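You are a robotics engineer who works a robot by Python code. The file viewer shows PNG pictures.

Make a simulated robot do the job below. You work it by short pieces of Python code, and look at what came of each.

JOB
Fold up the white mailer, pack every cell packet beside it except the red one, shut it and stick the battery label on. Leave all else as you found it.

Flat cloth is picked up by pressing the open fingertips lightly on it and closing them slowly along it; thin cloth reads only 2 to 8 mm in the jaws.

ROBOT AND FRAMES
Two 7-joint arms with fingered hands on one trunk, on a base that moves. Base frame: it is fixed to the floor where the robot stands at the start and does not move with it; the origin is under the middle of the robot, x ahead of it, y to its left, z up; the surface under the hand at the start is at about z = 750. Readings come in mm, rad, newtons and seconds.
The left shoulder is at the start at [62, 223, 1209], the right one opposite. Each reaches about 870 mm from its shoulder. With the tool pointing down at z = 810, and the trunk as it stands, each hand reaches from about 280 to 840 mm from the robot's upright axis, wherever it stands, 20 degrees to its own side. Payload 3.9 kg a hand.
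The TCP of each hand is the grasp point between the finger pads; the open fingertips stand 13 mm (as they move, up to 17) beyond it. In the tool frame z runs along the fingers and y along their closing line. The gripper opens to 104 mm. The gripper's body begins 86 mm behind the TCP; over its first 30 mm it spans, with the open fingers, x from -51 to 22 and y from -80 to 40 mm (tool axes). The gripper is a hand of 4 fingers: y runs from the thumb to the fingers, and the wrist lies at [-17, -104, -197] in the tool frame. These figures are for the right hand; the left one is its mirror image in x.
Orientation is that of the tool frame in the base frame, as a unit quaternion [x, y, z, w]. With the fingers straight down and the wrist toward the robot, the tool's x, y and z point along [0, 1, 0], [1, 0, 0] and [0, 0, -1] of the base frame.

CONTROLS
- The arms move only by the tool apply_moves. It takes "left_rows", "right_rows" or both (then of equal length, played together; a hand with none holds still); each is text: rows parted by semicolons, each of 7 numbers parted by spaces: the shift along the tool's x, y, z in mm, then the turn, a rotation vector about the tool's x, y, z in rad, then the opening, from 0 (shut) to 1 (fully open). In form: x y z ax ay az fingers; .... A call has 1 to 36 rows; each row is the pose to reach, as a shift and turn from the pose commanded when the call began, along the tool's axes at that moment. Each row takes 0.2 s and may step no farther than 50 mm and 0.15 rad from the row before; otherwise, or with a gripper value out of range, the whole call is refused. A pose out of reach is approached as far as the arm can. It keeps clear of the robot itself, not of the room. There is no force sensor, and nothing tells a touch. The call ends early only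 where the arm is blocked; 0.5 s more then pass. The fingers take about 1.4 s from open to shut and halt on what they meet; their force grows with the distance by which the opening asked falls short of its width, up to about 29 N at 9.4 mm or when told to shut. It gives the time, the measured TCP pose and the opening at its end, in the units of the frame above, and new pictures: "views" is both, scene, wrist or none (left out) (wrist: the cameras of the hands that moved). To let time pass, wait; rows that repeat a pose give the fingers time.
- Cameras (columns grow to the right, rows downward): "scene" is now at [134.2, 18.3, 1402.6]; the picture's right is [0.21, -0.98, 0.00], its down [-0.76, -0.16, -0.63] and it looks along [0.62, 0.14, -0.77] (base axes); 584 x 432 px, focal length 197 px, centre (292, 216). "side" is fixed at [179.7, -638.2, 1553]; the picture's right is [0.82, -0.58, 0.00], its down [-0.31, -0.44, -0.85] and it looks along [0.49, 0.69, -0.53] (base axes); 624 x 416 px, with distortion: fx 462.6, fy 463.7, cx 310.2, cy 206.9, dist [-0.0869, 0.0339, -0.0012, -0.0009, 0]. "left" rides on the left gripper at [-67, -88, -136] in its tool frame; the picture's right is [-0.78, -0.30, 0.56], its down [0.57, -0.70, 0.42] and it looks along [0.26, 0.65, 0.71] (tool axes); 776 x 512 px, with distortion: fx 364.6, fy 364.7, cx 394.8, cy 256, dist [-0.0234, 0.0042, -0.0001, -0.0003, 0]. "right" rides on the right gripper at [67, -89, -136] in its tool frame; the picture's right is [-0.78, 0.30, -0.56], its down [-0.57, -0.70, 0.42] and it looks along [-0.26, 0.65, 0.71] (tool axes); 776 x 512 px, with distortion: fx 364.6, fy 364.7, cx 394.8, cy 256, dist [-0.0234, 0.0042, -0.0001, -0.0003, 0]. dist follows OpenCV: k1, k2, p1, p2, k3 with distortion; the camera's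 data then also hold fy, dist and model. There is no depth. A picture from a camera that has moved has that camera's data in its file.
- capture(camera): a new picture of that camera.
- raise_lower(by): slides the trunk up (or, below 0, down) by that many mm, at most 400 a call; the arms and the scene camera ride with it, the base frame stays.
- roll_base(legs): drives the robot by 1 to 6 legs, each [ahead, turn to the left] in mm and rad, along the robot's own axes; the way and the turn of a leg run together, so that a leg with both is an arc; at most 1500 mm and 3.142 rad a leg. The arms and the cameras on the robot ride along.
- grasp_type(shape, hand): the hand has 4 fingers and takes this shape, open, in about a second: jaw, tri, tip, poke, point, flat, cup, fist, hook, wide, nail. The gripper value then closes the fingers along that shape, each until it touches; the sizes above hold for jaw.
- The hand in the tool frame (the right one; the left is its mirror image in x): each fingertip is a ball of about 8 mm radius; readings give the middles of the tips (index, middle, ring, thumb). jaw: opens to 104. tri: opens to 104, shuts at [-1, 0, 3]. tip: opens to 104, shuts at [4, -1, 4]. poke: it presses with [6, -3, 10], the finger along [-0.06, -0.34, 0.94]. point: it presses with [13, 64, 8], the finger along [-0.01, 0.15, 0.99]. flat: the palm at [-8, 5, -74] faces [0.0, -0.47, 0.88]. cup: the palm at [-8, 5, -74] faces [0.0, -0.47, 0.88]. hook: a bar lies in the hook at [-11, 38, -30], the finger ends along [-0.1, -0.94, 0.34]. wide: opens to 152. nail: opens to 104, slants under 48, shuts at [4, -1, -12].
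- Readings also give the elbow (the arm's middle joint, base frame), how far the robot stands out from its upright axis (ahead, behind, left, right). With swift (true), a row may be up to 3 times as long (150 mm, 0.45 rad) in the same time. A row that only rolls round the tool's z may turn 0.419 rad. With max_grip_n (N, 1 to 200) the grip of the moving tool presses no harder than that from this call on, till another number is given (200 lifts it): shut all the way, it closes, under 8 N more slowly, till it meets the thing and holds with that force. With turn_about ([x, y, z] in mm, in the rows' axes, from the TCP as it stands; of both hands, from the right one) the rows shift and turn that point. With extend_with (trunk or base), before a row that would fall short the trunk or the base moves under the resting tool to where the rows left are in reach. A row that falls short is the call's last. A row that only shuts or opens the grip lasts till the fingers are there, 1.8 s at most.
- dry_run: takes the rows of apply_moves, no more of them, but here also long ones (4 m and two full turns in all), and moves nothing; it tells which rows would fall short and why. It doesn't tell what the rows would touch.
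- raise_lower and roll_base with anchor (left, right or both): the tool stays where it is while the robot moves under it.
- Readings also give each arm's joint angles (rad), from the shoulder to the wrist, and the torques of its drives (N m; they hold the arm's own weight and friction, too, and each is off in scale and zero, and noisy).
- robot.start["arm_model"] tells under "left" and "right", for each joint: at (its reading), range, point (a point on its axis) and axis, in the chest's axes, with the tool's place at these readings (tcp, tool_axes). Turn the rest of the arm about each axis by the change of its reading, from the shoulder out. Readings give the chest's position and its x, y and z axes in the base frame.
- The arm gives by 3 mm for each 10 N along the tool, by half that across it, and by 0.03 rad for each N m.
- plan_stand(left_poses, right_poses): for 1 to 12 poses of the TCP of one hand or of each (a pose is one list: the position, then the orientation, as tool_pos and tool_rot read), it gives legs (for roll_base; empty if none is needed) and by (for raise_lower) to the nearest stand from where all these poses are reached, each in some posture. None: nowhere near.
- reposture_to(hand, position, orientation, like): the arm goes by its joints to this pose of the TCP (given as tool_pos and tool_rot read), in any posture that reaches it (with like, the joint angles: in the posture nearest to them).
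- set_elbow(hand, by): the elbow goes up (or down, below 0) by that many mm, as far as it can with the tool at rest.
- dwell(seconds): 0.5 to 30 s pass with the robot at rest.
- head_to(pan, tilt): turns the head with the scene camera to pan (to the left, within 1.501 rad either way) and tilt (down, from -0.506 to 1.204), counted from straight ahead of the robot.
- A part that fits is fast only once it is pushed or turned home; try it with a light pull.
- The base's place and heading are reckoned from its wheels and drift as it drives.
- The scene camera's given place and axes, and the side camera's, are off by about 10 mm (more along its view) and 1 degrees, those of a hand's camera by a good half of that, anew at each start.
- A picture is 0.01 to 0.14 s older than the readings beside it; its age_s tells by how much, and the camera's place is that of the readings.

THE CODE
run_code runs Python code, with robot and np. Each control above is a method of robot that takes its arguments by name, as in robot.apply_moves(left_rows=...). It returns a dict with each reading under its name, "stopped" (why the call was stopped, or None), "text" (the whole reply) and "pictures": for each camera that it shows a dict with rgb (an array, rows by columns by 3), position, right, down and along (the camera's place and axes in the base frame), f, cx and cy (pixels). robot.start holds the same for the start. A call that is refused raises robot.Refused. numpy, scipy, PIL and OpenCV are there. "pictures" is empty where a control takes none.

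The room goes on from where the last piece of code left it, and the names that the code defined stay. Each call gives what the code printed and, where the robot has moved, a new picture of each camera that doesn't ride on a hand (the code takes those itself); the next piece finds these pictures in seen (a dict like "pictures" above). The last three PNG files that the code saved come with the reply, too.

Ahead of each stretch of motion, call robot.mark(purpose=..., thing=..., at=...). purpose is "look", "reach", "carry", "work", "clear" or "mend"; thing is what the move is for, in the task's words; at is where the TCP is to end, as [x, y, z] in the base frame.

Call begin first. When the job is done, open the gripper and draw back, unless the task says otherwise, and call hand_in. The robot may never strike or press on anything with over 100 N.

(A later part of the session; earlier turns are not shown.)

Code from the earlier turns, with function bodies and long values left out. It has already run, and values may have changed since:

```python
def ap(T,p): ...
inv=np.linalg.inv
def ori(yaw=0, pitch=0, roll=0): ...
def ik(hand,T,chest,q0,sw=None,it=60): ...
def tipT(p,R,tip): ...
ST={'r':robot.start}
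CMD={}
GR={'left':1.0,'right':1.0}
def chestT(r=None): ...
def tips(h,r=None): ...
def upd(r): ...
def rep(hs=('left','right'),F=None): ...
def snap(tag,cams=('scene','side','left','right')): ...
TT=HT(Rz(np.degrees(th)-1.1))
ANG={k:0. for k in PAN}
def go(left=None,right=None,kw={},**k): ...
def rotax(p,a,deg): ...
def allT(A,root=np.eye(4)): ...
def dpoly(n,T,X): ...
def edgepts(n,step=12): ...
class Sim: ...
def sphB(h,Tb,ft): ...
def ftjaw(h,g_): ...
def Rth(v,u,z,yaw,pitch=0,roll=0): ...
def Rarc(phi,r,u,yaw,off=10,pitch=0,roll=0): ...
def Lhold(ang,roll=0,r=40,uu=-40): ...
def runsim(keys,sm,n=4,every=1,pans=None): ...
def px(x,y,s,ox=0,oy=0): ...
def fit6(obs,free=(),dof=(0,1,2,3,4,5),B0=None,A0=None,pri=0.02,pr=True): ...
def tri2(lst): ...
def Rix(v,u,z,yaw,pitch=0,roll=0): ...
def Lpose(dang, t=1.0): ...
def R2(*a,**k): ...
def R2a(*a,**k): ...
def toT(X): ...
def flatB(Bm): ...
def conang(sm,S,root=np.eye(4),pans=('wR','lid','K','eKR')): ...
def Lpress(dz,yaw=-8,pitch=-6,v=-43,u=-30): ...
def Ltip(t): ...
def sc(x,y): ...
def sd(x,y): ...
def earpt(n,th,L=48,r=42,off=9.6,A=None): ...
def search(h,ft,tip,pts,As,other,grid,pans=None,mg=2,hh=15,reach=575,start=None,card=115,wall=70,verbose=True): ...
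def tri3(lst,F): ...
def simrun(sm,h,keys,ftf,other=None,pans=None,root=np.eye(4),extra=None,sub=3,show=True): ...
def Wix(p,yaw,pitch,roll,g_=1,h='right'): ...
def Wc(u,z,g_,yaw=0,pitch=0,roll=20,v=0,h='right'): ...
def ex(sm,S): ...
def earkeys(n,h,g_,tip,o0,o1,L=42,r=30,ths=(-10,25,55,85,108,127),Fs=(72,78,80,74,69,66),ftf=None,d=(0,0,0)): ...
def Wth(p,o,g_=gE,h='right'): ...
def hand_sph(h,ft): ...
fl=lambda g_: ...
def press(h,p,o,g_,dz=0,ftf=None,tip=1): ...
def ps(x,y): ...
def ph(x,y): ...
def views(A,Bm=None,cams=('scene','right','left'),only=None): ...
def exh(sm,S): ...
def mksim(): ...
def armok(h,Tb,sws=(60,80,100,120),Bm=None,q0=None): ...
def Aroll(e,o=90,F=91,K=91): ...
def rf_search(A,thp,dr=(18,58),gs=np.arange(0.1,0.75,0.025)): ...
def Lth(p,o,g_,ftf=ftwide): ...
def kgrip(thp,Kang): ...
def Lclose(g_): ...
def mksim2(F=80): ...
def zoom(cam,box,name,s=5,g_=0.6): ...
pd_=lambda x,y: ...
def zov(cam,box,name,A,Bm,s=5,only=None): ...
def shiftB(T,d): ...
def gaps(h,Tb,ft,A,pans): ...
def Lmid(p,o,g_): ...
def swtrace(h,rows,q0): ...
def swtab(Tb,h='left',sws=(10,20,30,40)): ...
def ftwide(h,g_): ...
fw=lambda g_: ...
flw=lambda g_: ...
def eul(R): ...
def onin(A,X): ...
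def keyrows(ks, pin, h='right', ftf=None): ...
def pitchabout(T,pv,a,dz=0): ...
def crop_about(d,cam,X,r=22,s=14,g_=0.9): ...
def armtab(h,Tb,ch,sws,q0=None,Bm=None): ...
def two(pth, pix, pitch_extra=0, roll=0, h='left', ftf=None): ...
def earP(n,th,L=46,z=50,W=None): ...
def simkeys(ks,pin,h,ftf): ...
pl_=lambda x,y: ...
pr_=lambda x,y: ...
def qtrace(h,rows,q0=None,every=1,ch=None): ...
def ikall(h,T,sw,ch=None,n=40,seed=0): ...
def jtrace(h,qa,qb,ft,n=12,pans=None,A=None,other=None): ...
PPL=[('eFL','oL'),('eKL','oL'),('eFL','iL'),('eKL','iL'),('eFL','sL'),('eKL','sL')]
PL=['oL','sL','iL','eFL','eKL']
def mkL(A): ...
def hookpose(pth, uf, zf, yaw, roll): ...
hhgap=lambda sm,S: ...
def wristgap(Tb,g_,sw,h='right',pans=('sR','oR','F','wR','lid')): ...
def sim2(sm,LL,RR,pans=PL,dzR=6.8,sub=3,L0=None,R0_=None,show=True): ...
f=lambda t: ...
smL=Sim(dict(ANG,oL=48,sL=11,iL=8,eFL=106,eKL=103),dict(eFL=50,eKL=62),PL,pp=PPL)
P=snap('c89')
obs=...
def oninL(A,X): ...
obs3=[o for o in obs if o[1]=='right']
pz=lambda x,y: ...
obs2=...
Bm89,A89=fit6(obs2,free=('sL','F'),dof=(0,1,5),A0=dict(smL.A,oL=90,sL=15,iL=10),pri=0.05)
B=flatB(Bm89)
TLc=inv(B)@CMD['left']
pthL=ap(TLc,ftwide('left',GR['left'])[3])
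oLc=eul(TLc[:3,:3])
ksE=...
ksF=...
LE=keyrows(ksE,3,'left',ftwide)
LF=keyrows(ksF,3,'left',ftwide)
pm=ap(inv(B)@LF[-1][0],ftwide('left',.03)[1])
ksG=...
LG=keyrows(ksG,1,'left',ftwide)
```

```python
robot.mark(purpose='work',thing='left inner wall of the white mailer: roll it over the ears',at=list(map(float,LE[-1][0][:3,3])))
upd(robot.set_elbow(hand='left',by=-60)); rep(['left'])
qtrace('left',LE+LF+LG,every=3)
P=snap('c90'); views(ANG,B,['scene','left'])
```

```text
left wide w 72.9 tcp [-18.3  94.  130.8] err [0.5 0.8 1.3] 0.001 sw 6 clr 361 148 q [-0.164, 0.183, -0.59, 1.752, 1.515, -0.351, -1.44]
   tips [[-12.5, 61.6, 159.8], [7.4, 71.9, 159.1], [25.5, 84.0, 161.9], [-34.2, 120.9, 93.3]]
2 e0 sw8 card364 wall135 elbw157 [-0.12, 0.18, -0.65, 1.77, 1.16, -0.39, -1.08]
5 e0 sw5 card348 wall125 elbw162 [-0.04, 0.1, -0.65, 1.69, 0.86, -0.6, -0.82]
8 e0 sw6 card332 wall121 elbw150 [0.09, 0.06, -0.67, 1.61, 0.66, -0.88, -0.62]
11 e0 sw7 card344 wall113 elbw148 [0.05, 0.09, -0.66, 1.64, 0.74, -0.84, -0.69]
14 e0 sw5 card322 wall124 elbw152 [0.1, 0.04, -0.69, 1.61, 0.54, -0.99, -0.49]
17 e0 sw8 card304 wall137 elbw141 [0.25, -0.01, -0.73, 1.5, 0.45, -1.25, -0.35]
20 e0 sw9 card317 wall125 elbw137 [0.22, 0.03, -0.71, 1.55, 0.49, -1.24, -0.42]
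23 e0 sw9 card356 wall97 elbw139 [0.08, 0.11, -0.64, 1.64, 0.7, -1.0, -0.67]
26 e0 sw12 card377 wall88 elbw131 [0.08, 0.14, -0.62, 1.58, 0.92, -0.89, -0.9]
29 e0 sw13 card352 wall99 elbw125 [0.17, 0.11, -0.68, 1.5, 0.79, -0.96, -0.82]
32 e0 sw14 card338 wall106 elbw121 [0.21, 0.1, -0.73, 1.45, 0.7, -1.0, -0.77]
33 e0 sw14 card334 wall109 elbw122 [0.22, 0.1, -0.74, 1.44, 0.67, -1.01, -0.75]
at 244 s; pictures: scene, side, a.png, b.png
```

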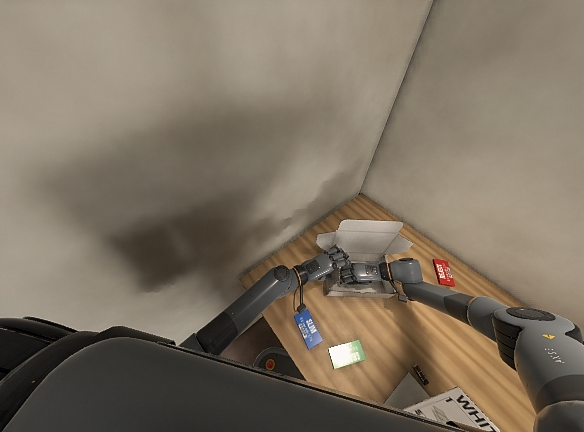

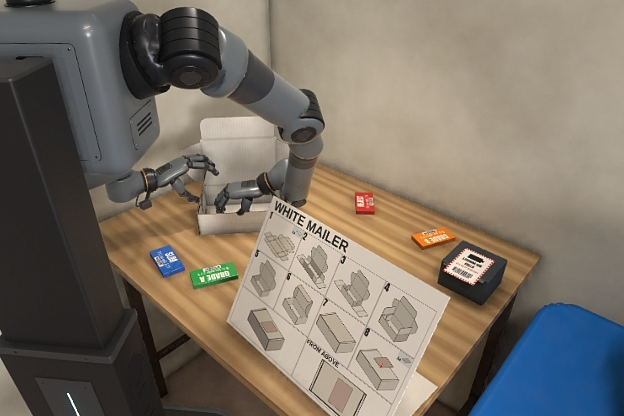

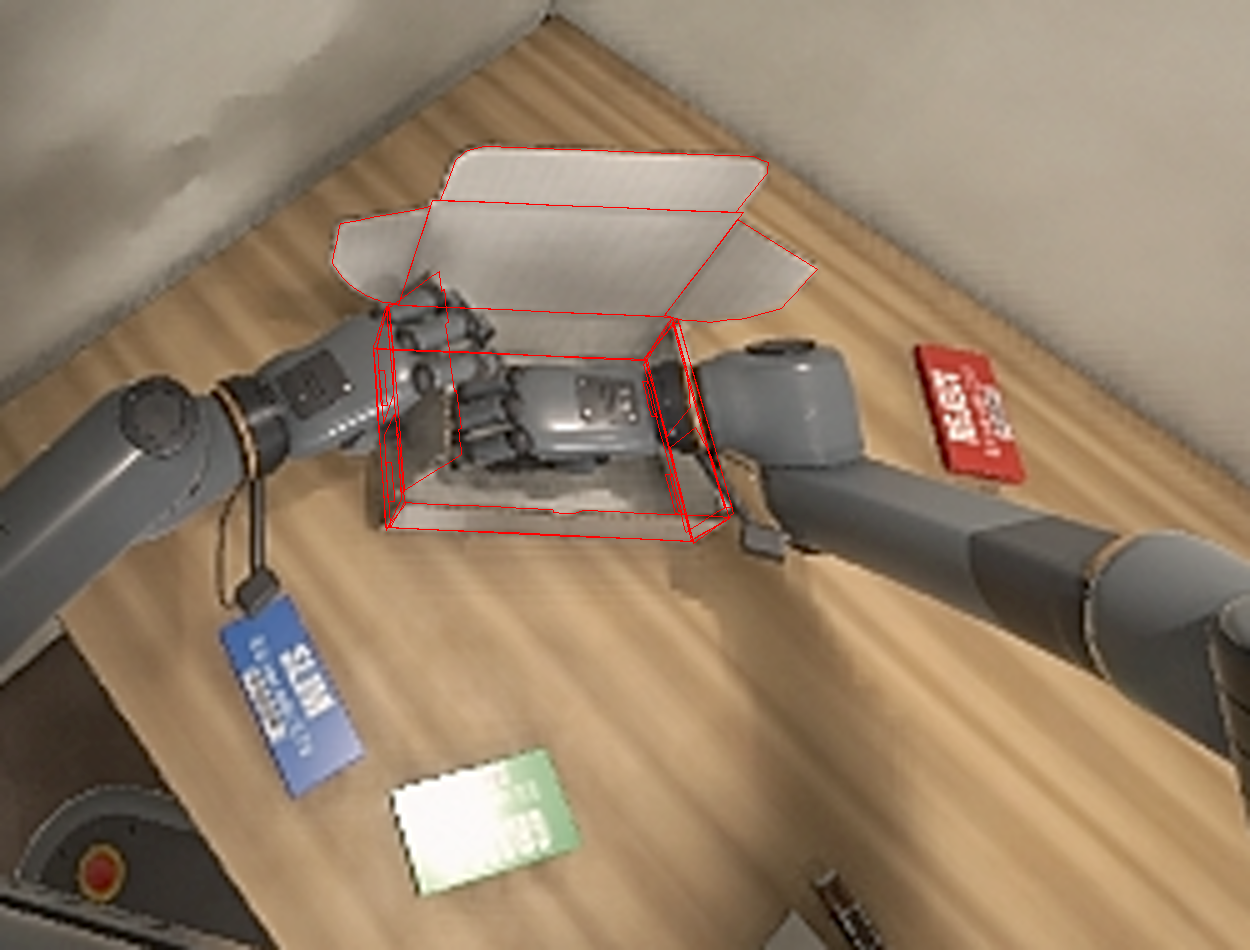

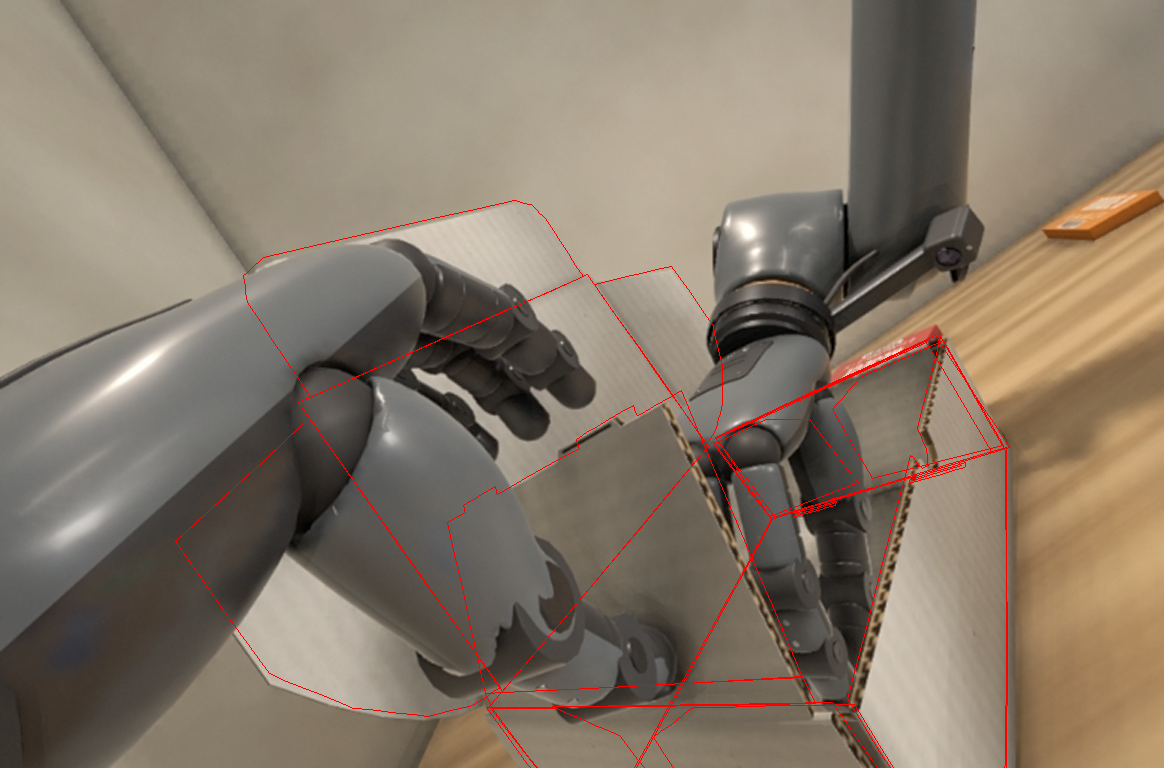

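```python
ksE=[(tuple(pthL),oLc,.46,0),((-33,124,100),(-63,47,-2),.48,1),((-33,122,106),(-64,45,-2),.5,1),((-33,115,104.5),(-66,43,-2),.48,1),((-33,108,101),(-68,41,-3),.46,1)]
LE=keyrows(ksE,3,'left',ftwide)
smL=Sim(dict(ANG),dict(eFL=50,eKL=62,oL=38),PL,pp=PPL); sim2(smL,LE,[(CMD['right'],GR['right'])])
go(LE,None,ftl=flw,ftr=fw,box=False,every=0,lim=(50,45,10))
P=snap('c91'); views(smL.A,B,['scene','left','right'])
```

```text
0 Lth [-33. 124. 100.] Lmid [  7.  74. 164.] Rmid [-14.  56.  23.] end [ 96. 144.] hh43 gR45 gLf12 oL=86 sL=15 iL=11 eFL=89 eKL=89 | iL<39@(-33,214,-10) 0.7N
1 Lth [-33. 122. 106.] Lmid [  8.  67. 170.] Rmid [-14.  56.  23.] end [ 94. 142.] hh45 gR47 gLf21 oL=84 sL=18 iL=15 eFL=89 eKL=89 | iL<39@(-33,221,-10) 0.6N
2 Lth [-33. 115. 104.] Lmid [  6.  59. 164.] Rmid [-14.  56.  23.] end [ 83. 139.] hh36 gR41 gLf18 oL=88 sL=19 iL=15 eFL=90 eKL=90 | iL<39@(-33,219,-10) 0.7N
3 Lth [-33. 108. 101.] Lmid [  5.  51. 156.] Rmid [-14.  56.  23.] end [ 68. 130.] hh26 gR26 gLf17 oL=90 sL=24 iL=19 eFL=90 eKL=90 | iL<39@(-33,217,-9) 1.0N
DRY 4 ['every row is in reach']
left wide w 62.4 tcp [-18.2  80.5 133.1] err [1.4 1.4 1.3] 0.005 sw 11 clr 363 127 q [-0.068, 0.206, -0.675, 1.756, 1.101, -0.405, -0.967]
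   tips [[-14.7, 47.2, 155.5], [5.1, 55.1, 155.8], [26.0, 62.8, 159.8], [-27.7, 104.7, 106.6]]
at 245 s; pictures: scene, side, a.png, b.png, c.png
```

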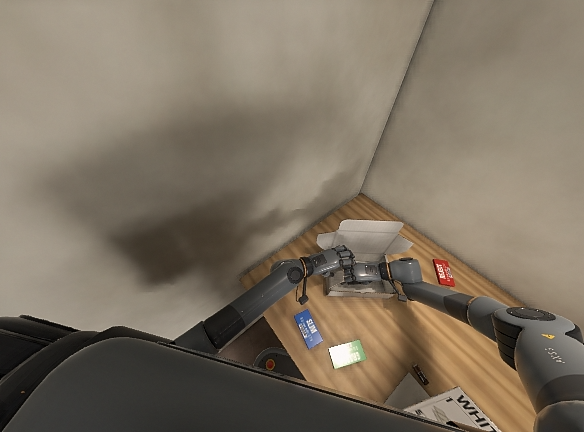

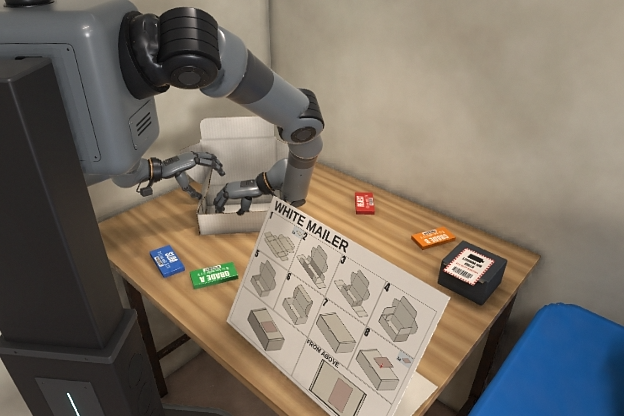

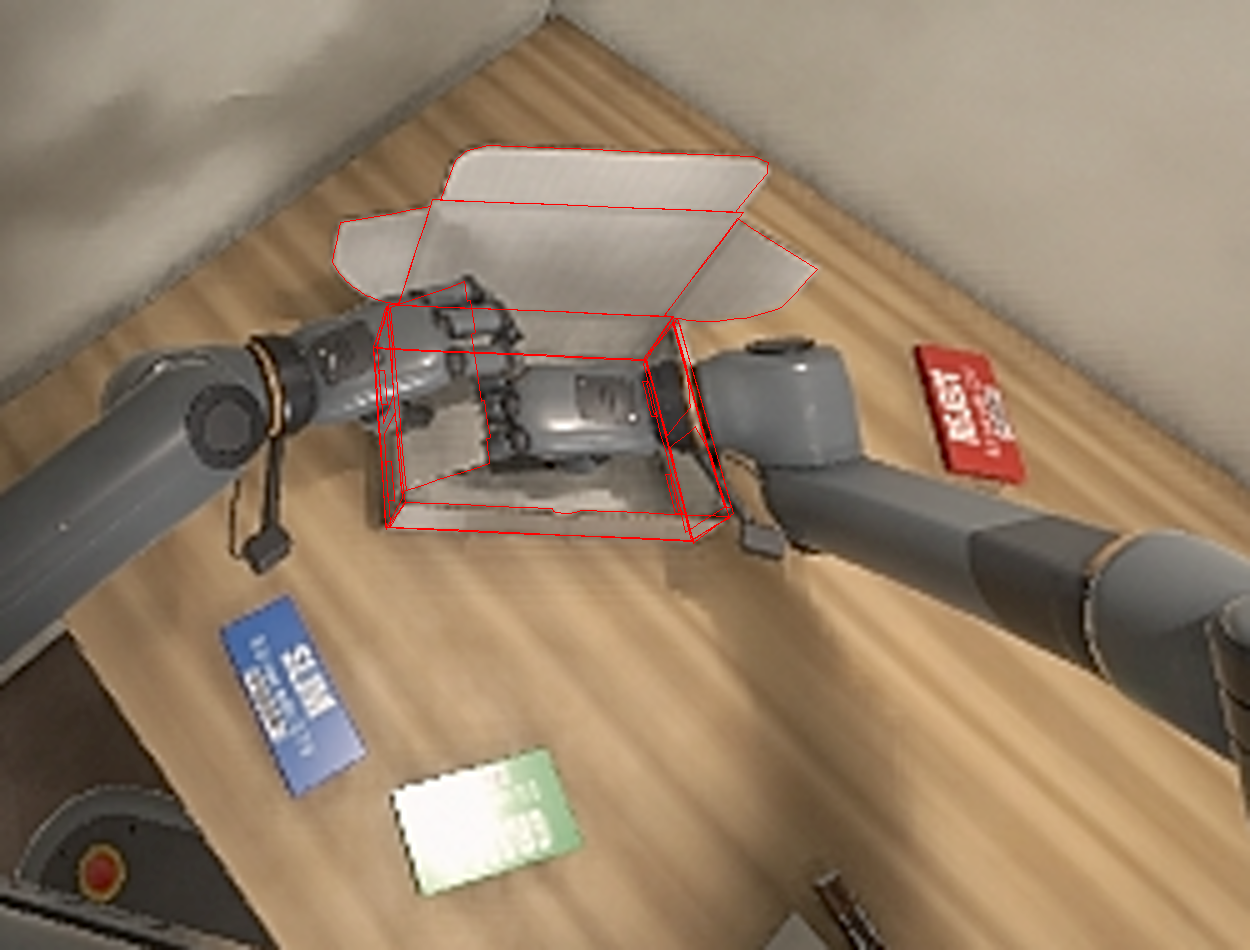

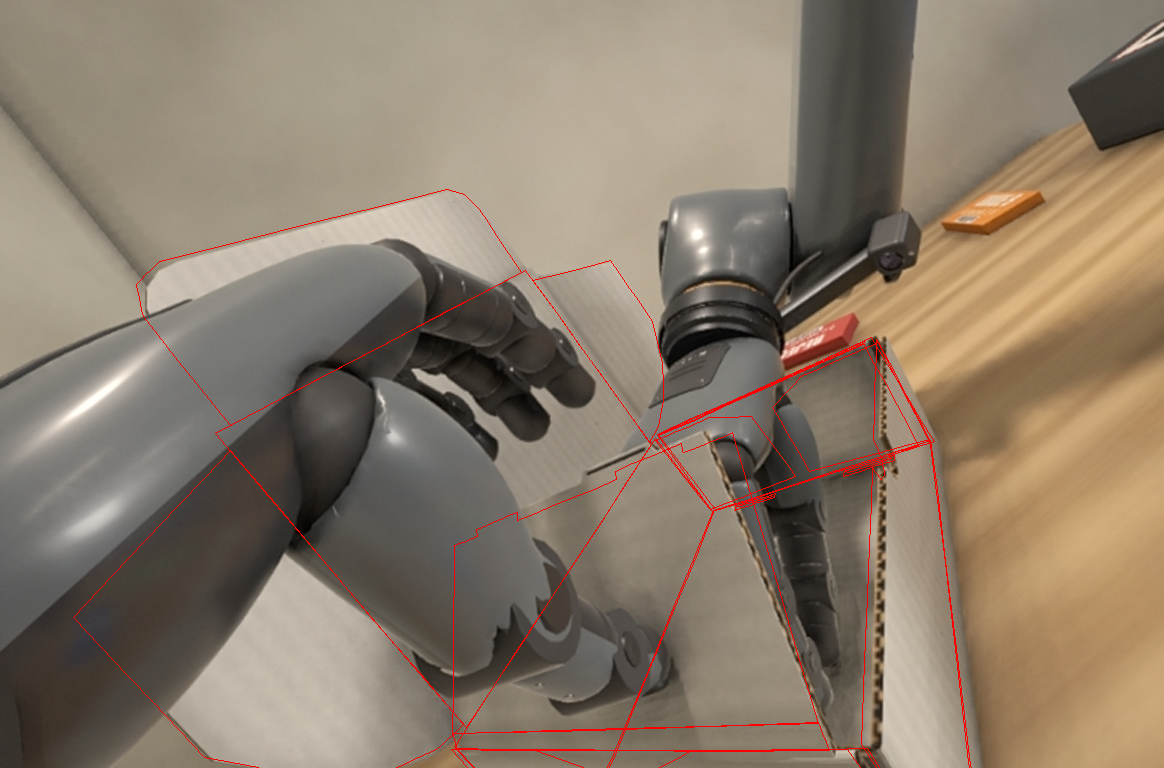

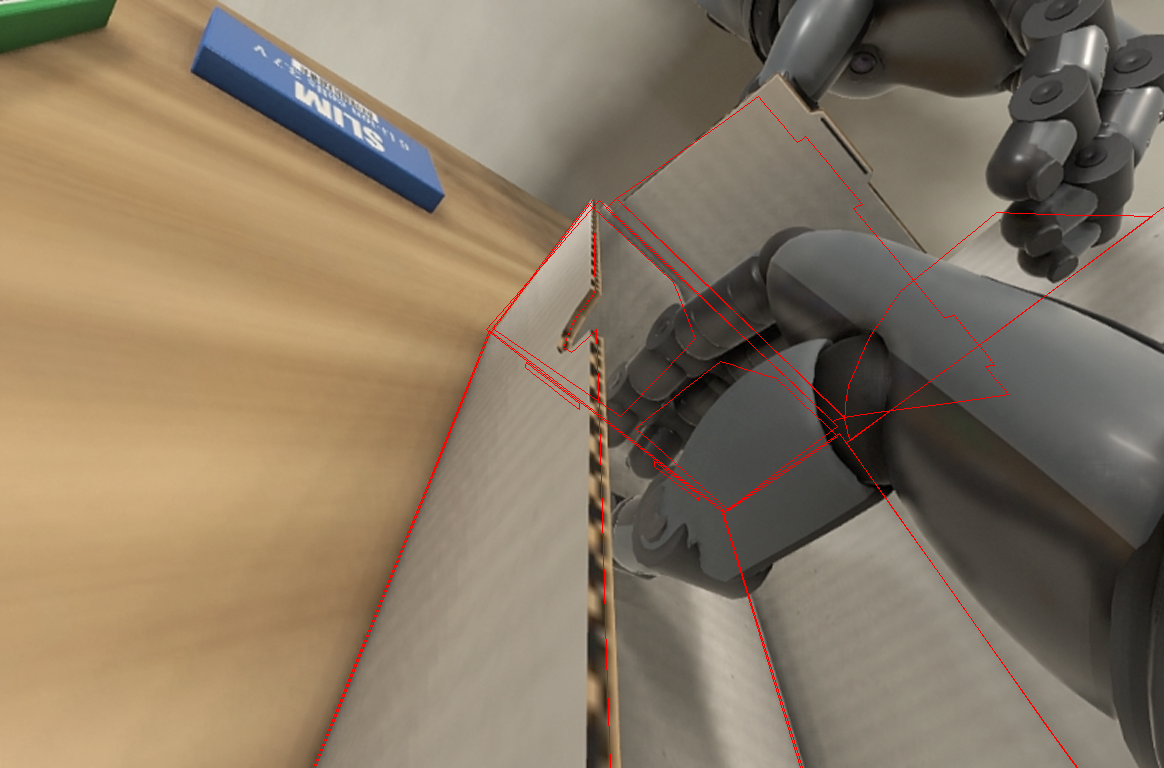

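```python
TRc=inv(B)@CMD['right']; pthR=ap(TRc,ftwide('right',GR['right'])[3]); oRc=eul(TRc[:3,:3]); print(pthR,oRc)
ksR=[(tuple(pthR),oRc,.12,0),(tuple(pthR),oRc,.12,1),(tuple(pthR+[0,-1,7]),oRc,.12,1),(tuple(pthR+[1,-10,14]),(87,22,-3),.12,1),((-22,-25,21),(88,12,-2),.1,2),((-20,-52,18),(88,3,0),.1,2),((-20,-54,9),(88,2,0),.1,1),((-20,-54,3),(88,2,0),.1,1)]
RR=keyrows(ksR,3,'right',ftwide)
ksE=[((-33,108,101),(-68,41,-3),.46,0),((-33,104,96.5),(-68,41,-3),.46,2),((-33,104,96.5),(-68,41,-3),.46,3),((-33,99,92),(-70,36,-3),.40,2),((-33,96,88.5),(-73,28,-4),.31,2)]
LE=keyrows(ksE,3,'left',ftwide)
sim2(smL,LE,RR,dzR=0); qtrace('right',RR,every=3); qtrace('left',LE,every=3)
go(LE,RR,ftl=flw,ftr=fw,box=True,every=2,lim=(50,45,10))
P=snap('c92'); views(smL.A,B,['scene','left','right'])
```

```text
[-26.9  22.2   3. ] (np.float64(86.7), np.float64(25.0), np.float64(-3.0))
0 Lth [-33. 106.  99.] Lmid [  5.  49. 154.] Rmid [-15.  54.  17.] end [ 61. 123.] hh31 gR24 gLf21 oL=90 sL=29 iL=22 eFL=90 eKL=90 | iL<39@(-33,215,-9) 1.2N
1 Lth [-33. 104.  97.] Lmid [  5.  47. 152.] Rmid [-15.  53.  24.] end [ 56. 116.] hh23 gR13 gLf26 oL=90 sL=35 iL=23 eFL=90 eKL=90 | iL<39@(-33,214,-9) 1.3N
2 Lth [-33. 104.  97.] Lmid [  5.  47. 152.] Rmid [-14.  45.  30.] end [ 56. 116.] hh18 gR12 gLf26 oL=90 sL=35 iL=23 eFL=90 eKL=90 | iL<39@(-33,214,-9) 1.3N
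3 Lth [-33. 104.  97.] Lmid [  5.  47. 152.] Rmid [-12.  26.  28.] end [ 56. 116.] hh24 gR22 gLf26 oL=90 sL=35 iL=23 eFL=90 eKL=90 | iL<39@(-33,214,-9) 1.3N
4 Lth [-33. 104.  97.] Lmid [  5.  47. 152.] Rmid [-10.   6.  27.] end [ 56. 116.] hh31 gR34 gLf26 oL=90 sL=35 iL=23 eFL=90 eKL=90 | iL<39@(-33,214,-9) 1.3N
5 Lth [-33. 102.  94.] Lmid [  3.  45. 144.] Rmid [-9. -7. 23.] end [ 51. 107.] hh33 gR35 gLf27 oL=90 sL=41 iL=25 eFL=90 eKL=90 | iL<39@(-33,214,-9) 1.5N
6 Lth [-33.  99.  92.] Lmid [  1.  43. 136.] Rmid [ -8. -20.  19.] end [47. 97.] hh35 gR38 gLf28 oL=90 sL=47 iL=27 eFL=90 eKL=90 | iL<39@(-33,214,-9) 1.6N
7 Lth [-33.  97.  90.] Lmid [ -1.  44. 126.] Rmid [ -8. -22.   9.] end [89. 82.] hh36 gR78 gLf47 oL=55 sL=59 iL=53 eFL=86 eKL=86 | iL<39@(-33,259,-10) 0.6N
8 Lth [-33.  96.  89.] Lmid [ -4.  45. 117.] Rmid [ -8. -22.   3.] end [90. 80.] hh36 gR80 gLf42 oL=54 sL=60 iL=54 eFL=86 eKL=86 | iL<39@(-33,261,-10) 0.6N
2 e0 sw107 card110 wall354 elbw543 [0.74, 0.78, -1.73, 0.93, -0.09, 1.0, 0.61]
5 e0 sw114 card150 wall357 elbw542 [0.86, 0.86, -1.85, 1.0, -0.22, 0.85, 0.77]
8 e0 sw116 card147 wall355 elbw530 [0.88, 0.82, -1.9, 0.94, -0.26, 0.82, 0.82]
2 e0 sw11 card358 wall133 elbw143 [-0.05, 0.2, -0.69, 1.72, 1.13, -0.39, -0.99]
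5 e0 sw9 card353 wall131 elbw148 [-0.05, 0.17, -0.68, 1.71, 1.04, -0.43, -0.93]
8 e0 sw6 card341 wall124 elbw154 [0.0, 0.1, -0.67, 1.66, 0.8, -0.63, -0.74]
 1 hh(23, iT, palm) | l e0 sw11 j6 -0.4 j7 -1.0 env(299, 132, 88.0) {iL: (-10.2, t2)} | r e0 sw105 j6 1.1 j7 0.6 env(95, 258, 1.5) {}
 3 hh(24, iT, palm) | l e0 sw11 j6 -0.4 j7 -1.0 env(299, 132, 88.0) {iL: (-10.2, t2)} | r e0 sw110 j6 0.9 j7 0.7 env(125, 269, 10.5) {}
 5 hh(33, iT, palm) | l e0 sw9 j6 -0.4 j7 -0.9 env(299, 131, 85.8) {iL: (-8.2, t2)} | r e0 sw114 j6 0.9 j7 0.8 env(149, 264, 11.0) {}
 7 hh(36, iT, palm) | l e0 sw7 j6 -0.6 j7 -0.8 env(302, 126, 81.8) {iL: (-8.1, t2)} | r e0 sw116 j6 0.8 j7 0.8 env(152, 264, 0.5) {}
 8 hh(36, iT, palm) | l e0 sw6 j6 -0.6 j7 -0.7 env(305, 124, 80.0) {iL: (-9.3, t2)} | r e0 sw116 j6 0.8 j7 0.8 env(147, 264, -5.5) {}
DRY 9 ['every row is in reach']
left wide w 48.4 tcp [-25.7  70.6 107.3] err [-2.   0.7  1.2] 0.005 sw 18 clr 335 113 q [0.082, 0.239, -0.799, 1.679, 0.801, -0.513, -0.571]
   tips [[-25.1, 41.6, 118.5], [-5.8, 43.3, 119.7], [13.2, 55.1, 119.2], [-34.3, 95.7, 89.4]]
right wide w 15.4 tcp [-18.  -37.8  14.8] err [ 1.4 -0.4  8.4] 0.010 sw 118 clr 160 353 q [0.913, 0.846, -1.929, 0.995, -0.246, 0.789, 0.834]
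   tips [[-26.1, -22.5, 11.8], [-6.1, -22.2, 11.2], [13.8, -24.0, 15.1], [-19.6, -50.9, 12.2]]
at 248 s; pictures: scene, side, a.png, b.png, c.png
```

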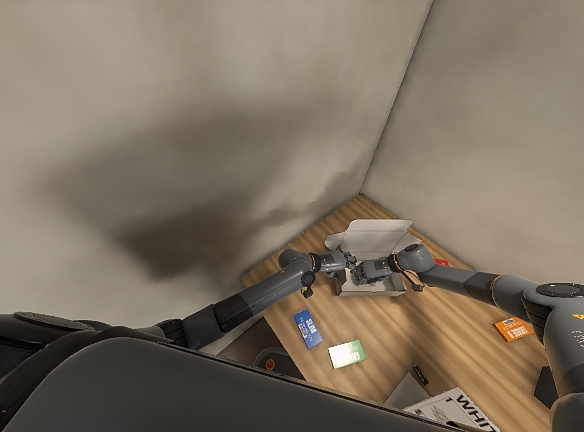

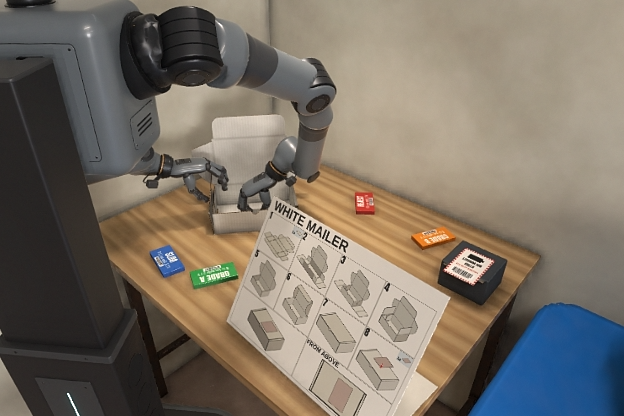

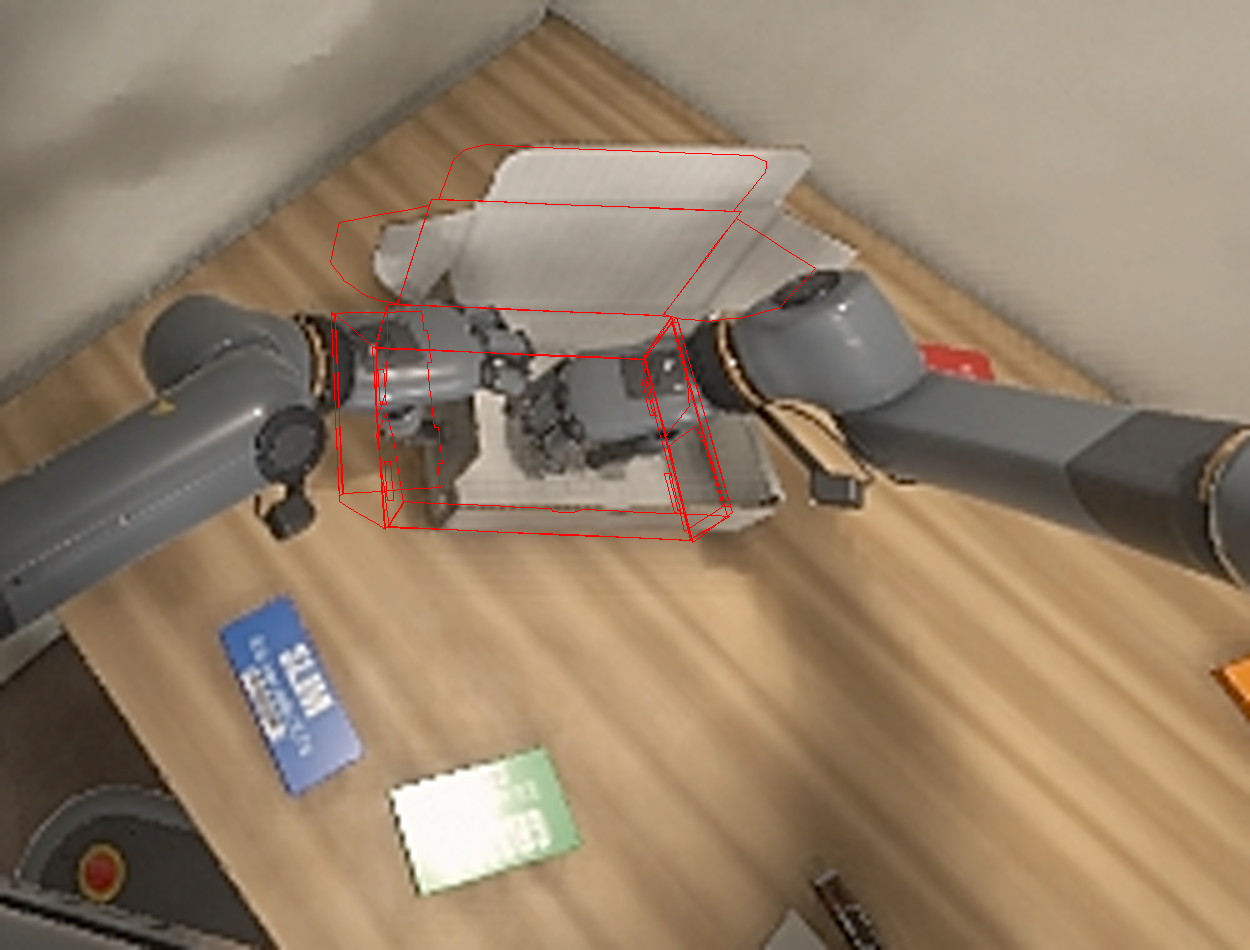

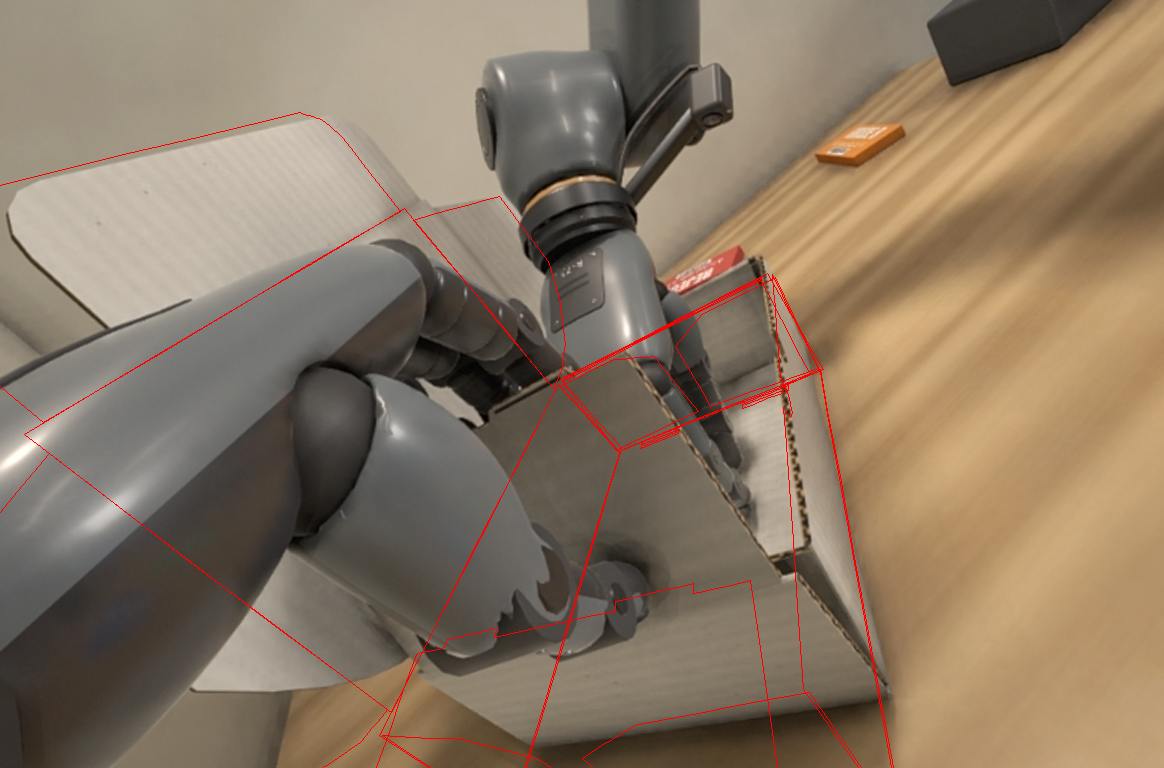

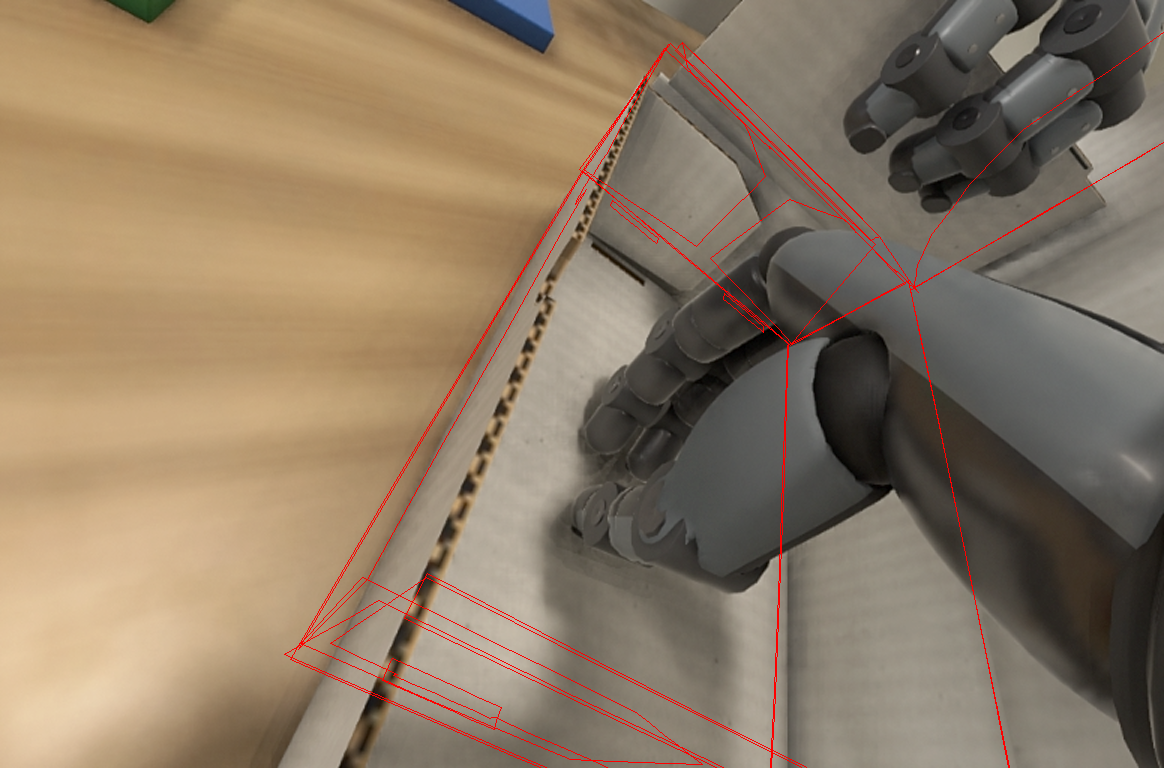

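```python
obs=[(P,'left','iL',(-70,265.5),ph(628,355)),(P,'left','oL',(-73,190),ph(783,579)),(P,'left','oL',(-77,190),ph(798,574)),(P,'left','oL',(77,190),ph(418,670)),(P,'left','F',(-146,116),ph(806,547)),(P,'left','F',(-146,-116),ph(761,259)),(P,'left','floor',(-77,118),ph(889,693)),(P,'left','floor',(77,118),ph(530,746)),
 (P,'right','floor',(-55,112),ph(593,243)),(P,'right','floor',(-24,112),ph(643,282)),(P,'right','F',(-146,116),ph(648,80)),(P,'right','iL',(70,265.5),ph(1105,207)),
 (P,'scene','floor',(-76,118),ps(440,528)),(P,'scene','F',(-146,-116),ps(780,500))]
Bm92,A92=fit6(obs,free=('sL','F','oL'),dof=(0,1,5),A0=dict(ANG,oL=82,sL=15,iL=12),pri=0.05)
print(oninL(A92,ap(inv(Bm92),tips('left')))); rep(F=Bm92); print(ap(inv(TT),Bm92[:3,3]),np.degrees(np.arctan2(*(inv(TT)@Bm92)[[1,0],0])))
views(A92,Bm92,['scene','left','right'])
```

```text
pose [  3.1 -36.2   0.    0.    0.    2.4] {'sL': 7.2, 'F': 86.7, 'oL': 83.6} res [-3.2 -7.6 -2.5  1.2 -2.8  2.1 -2.1  1.3 -3.4  0.3 -1.6 -2.2  0.7 -0.   2.2 -2.  -3.5 -0.6 -2.  -0.5 -2.1 -4.4  1.4 -3.7 -0.9  0.8  0.4  1.4]
[[-24.9, 48.4, -37.2], [-5.5, 49.4, -36.1], [14.0, 46.4, -25.5], [-31.8, 8.0, 9.5]]
left wide w 48.4 tcp [-24.2 107.9 107.3] err [-1.9  0.8  1.2] 0.005 sw 18 clr 335 113 q [0.082, 0.239, -0.799, 1.679, 0.801, -0.513, -0.571]
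   tips [[-24.9, 78.9, 118.5], [-5.5, 79.7, 119.7], [14.0, 90.8, 119.2], [-31.8, 133.4, 89.4]]
right wide w 15.4 tcp [-21.2  -0.7  14.8] err [ 1.4 -0.4  8.4] 0.010 sw 118 clr 160 353 q [0.913, 0.846, -1.929, 0.995, -0.246, 0.789, 0.834]
   tips [[-28.6, 14.9, 11.8], [-8.6, 14.4, 11.2], [11.2, 11.7, 15.1], [-23.3, -13.7, 12.2]]
[764.4 218.9 801. ] 50.52810818897159
at 248 s; pictures: a.png, b.png, c.png
```

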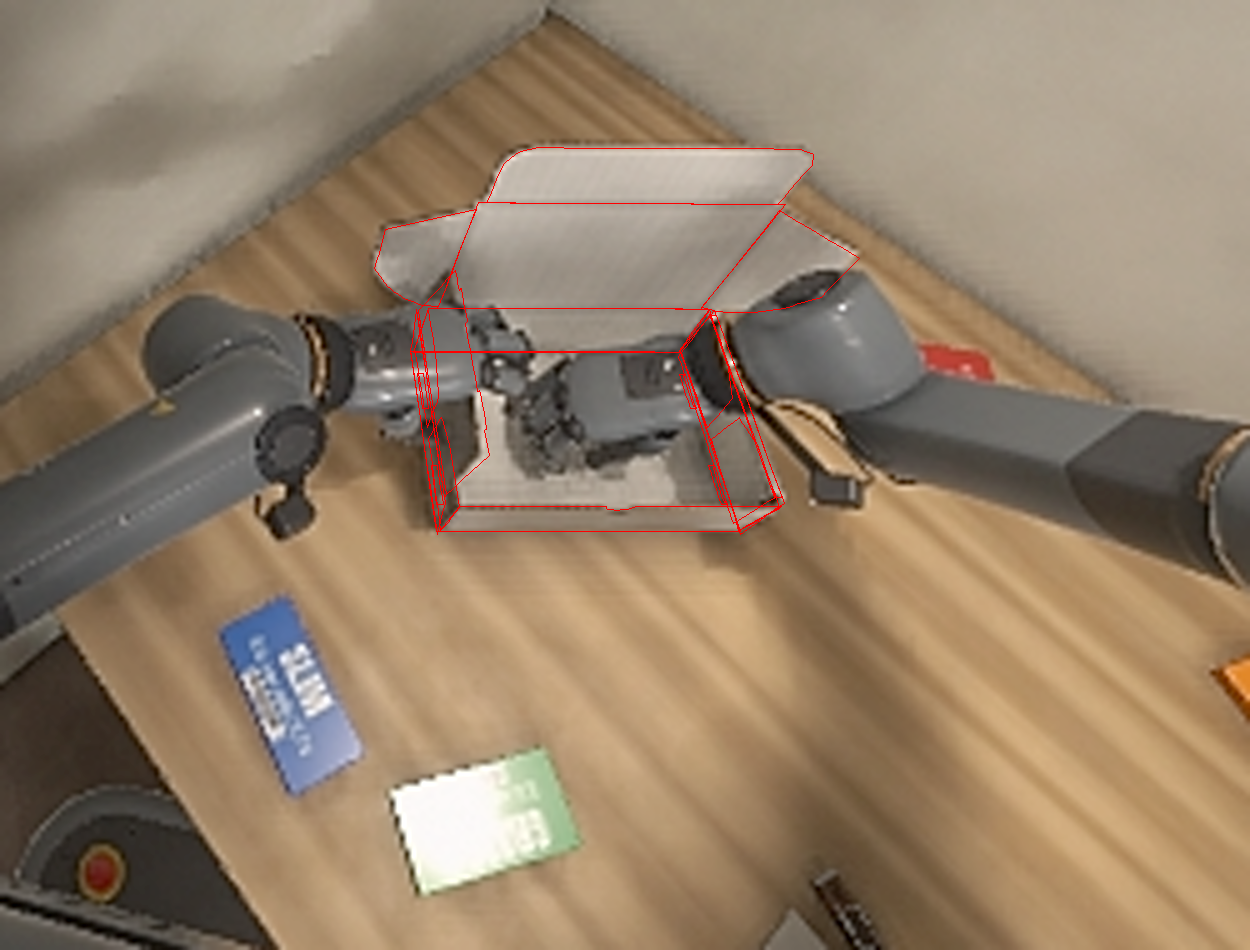

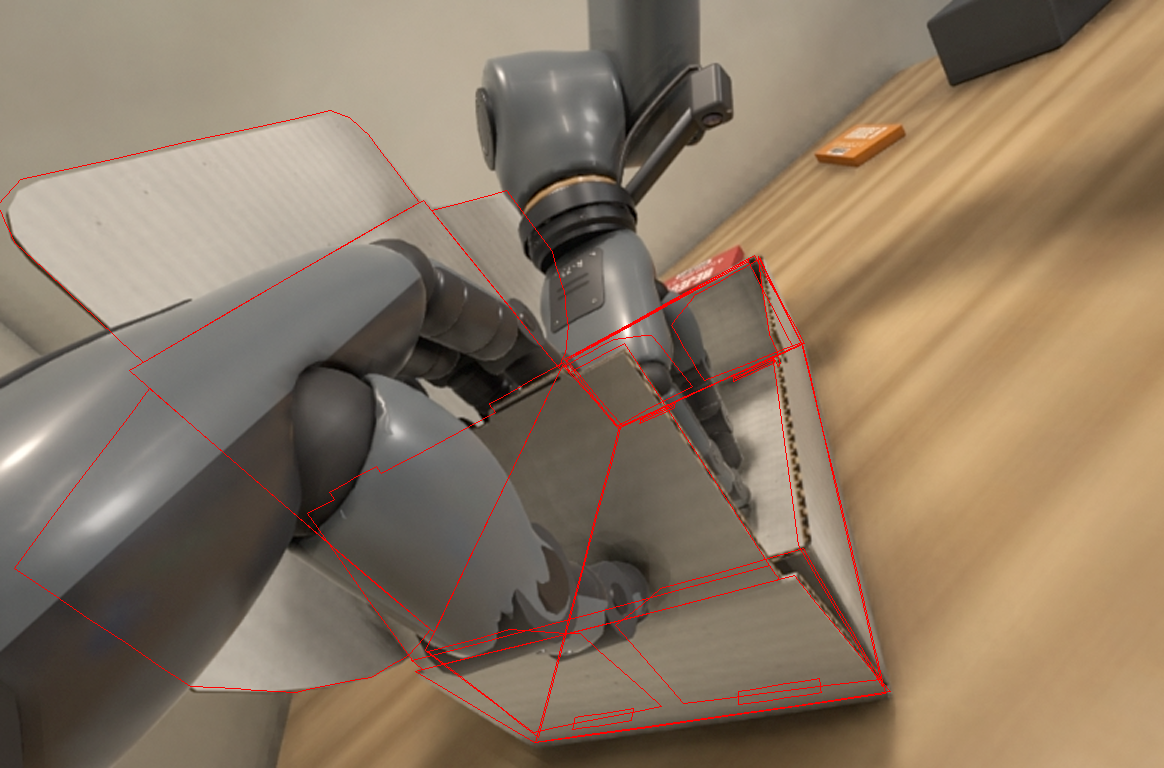

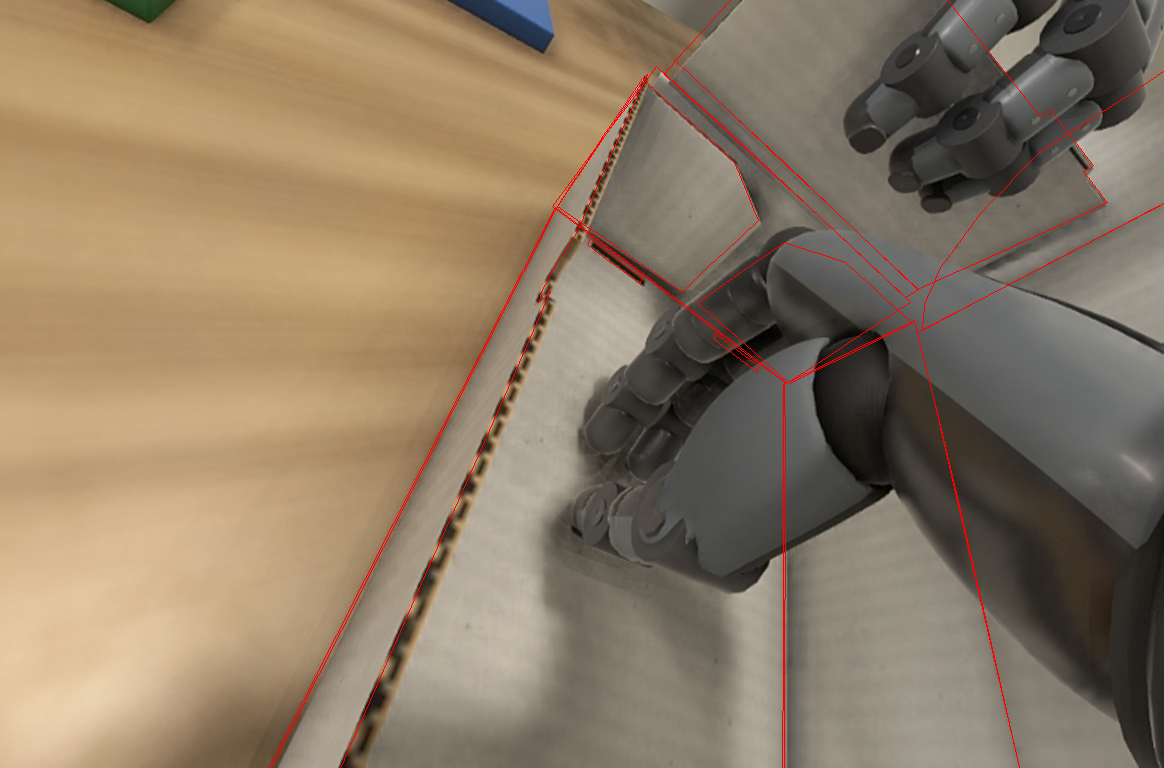

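```python
B=flatB(Bm92); ANG.update(F=86.7,oL=83.6,sL=9,iL=9,eFL=89,eKL=89)
TRc=inv(B)@CMD['right']; pthR=ap(TRc,ftwide('right',GR['right'])[3]); oRc=eul(TRc[:3,:3]); print(pthR,oRc)
TLc=inv(B)@CMD['left']; pthL=ap(TLc,ftwide('left',GR['left'])[3]); oLc=eul(TLc[:3,:3]); print(pthL,oLc)
pS=np.array([-23.3,-13.7,11.5])
for pit in (10,15,20,25):
    Tb=tipT(pS,ori(86,pit,-2),ftwide('right',.08)[3]); S=sphB('right',Tb,ftwide('right',.08))
    gs=min((dpoly('iL',allT(dict(ANG,oL=90,sL=a*.55,iL=a*.45))['iL'],S[:,:3])[0]-S[:,3]-1.25).min() for a in range(40,150,5))
    print(pit,'sweep gap %.0f'%gs,wristgap(Tb,.08,110))
```

```text
[-23.8 -16.8   3. ] (np.float64(85.6), np.float64(2.0), np.float64(0.0))
[-30.5 133.6  88.5] (np.float64(-75.4), np.float64(28.0), np.float64(-4.0))
10 sweep gap -2 sw110 e0 wR 25(77) c129
15 sweep gap 1 sw110 e0 wR 18(77) c117
20 sweep gap 4 sw110 e0 wR 15(77) c103
25 sweep gap 8 sw110 e0 sR 15(55) c89
at 248 s; pictures: none, as the robot has not moved
```

```python
RR=keyrows([(tuple(pthR),oRc,.1,0),(tuple(pthR+[0,0.5,0]),(86,27,-2),.07,5)],3,'right',ftwide)
ksE=[(tuple(pthL),oLc,.31,0),((-31,134,98),(-75,40,-4),.46,2),((-32,128,106),(-75,45,-4),.54,1),((-33,116,104),(-75,44,-4),.52,2),((-33,106,98.5),(-76,40,-4),.44,2),((-33,101,94.5),(-78,33,-4),.32,2)]
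LE=keyrows(ksE,3,'left',ftwide)
smL=Sim(dict(ANG),dict(eFL=50,eKL=62,oL=45,sL=5),PL,pp=PPL); sim2(smL,LE,RR); q=qtrace('left',LE,every=2); qtrace('right',RR,every=5)
robot.mark(purpose='mend',thing='left inner wall of the white mailer: fold it over again',at=list(map(float,LE[-1][0][:3,3])))
go(LE,RR,ftl=flw,ftr=fw,box=False,every=0,lim=(50,70,10))
P=snap('c93'); views(smL.A,B,['scene','left','right'])
```

```text
0 Lth [-31. 134.  93.] Lmid [ -1.  76. 133.] Rmid [-10.  15.  12.] end [112. 147.] hh38 gR74 gLf16 oL=82 sL=14 iL=6 eFL=89 eKL=89 | iL<39@(-31,208,-10) 0.6N
1 Lth [-31. 134.  98.] Lmid [  1.  72. 152.] Rmid [-10.  14.  14.] end [111. 146.] hh52 gR80 gLf21 oL=81 sL=16 iL=8 eFL=89 eKL=89 | iL<39@(-31,213,-10) 0.5N
2 Lth [-32. 128. 106.] Lmid [  2.  63. 174.] Rmid [-10.  12.  17.] end [103. 144.] hh66 gR85 gLf32 oL=81 sL=19 iL=12 eFL=89 eKL=89 | iL<39@(-32,221,-10) 0.5N
3 Lth [-32. 122. 105.] Lmid [  1.  57. 171.] Rmid [-10.  11.  19.] end [ 93. 142.] hh65 gR86 gLf29 oL=84 sL=20 iL=12 eFL=89 eKL=89 | iL<39@(-32,220,-10) 0.5N
4 Lth [-33. 116. 104.] Lmid [  0.  52. 169.] Rmid [-11.   9.  21.] end [ 84. 139.] hh66 gR83 gLf26 oL=87 sL=21 iL=13 eFL=89 eKL=89 | iL<39@(-33,219,-10) 0.6N
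5 Lth [-33. 111. 101.] Lmid [ -1.  49. 160.] Rmid [-11.   9.  21.] end [ 73. 135.] hh57 gR73 gLf19 oL=90 sL=23 iL=14 eFL=90 eKL=90 | iL<39@(-33,216,-10) 0.7N
6 Lth [-33. 106.  99.] Lmid [ -3.  46. 150.] Rmid [-11.   9.  21.] end [ 61. 123.] hh49 gR56 gLf18 oL=90 sL=31 iL=20 eFL=90 eKL=90 | iL<39@(-33,215,-9) 1.1N
7 Lth [-33. 103.  96.] Lmid [ -6.  47. 139.] Rmid [-11.   9.  21.] end [ 55. 115.] hh44 gR46 gLf14 oL=90 sL=35 iL=23 eFL=90 eKL=90 | iL<39@(-33,214,-9) 1.3N
8 Lth [-33. 101.  94.] Lmid [ -8.  49. 128.] Rmid [-11.   9.  21.] end [ 51. 107.] hh41 gR37 gLf11 oL=90 sL=41 iL=25 eFL=90 eKL=90 | iL<39@(-33,214,-9) 1.4N
1 e0 sw30 card357 wall75 elbw75 [0.14, 0.37, -0.88, 1.7, 1.22, -0.25, -0.83]
3 e0 sw41 card359 wall42 elbw42 [0.26, 0.45, -0.98, 1.7, 1.56, -0.1, -1.03]
5 e0 sw33 card342 wall67 elbw67 [0.21, 0.36, -0.95, 1.66, 1.26, -0.17, -0.83]
7 e0 sw25 card330 wall92 elbw92 [0.18, 0.27, -0.89, 1.62, 1.05, -0.32, -0.71]
8 e0 sw23 card325 wall98 elbw98 [0.18, 0.24, -0.87, 1.61, 0.96, -0.4, -0.65]
4 e44 sw38 card62 wall381 elbw480 [0.76, 0.42, -2.57, 0.21, 0.9, 1.55, 0.46]
BAD  2 hh(74, iT, palm) | l e0 sw39 j6 -0.1 j7 -1.1 env(301, 46, 97.5)  | r e0 sw108 j6 1.2 j7 0.6 env(100, 225, -5.5) 
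NOT RUN
at 248 s; pictures: a.png, b.png, c.png
```

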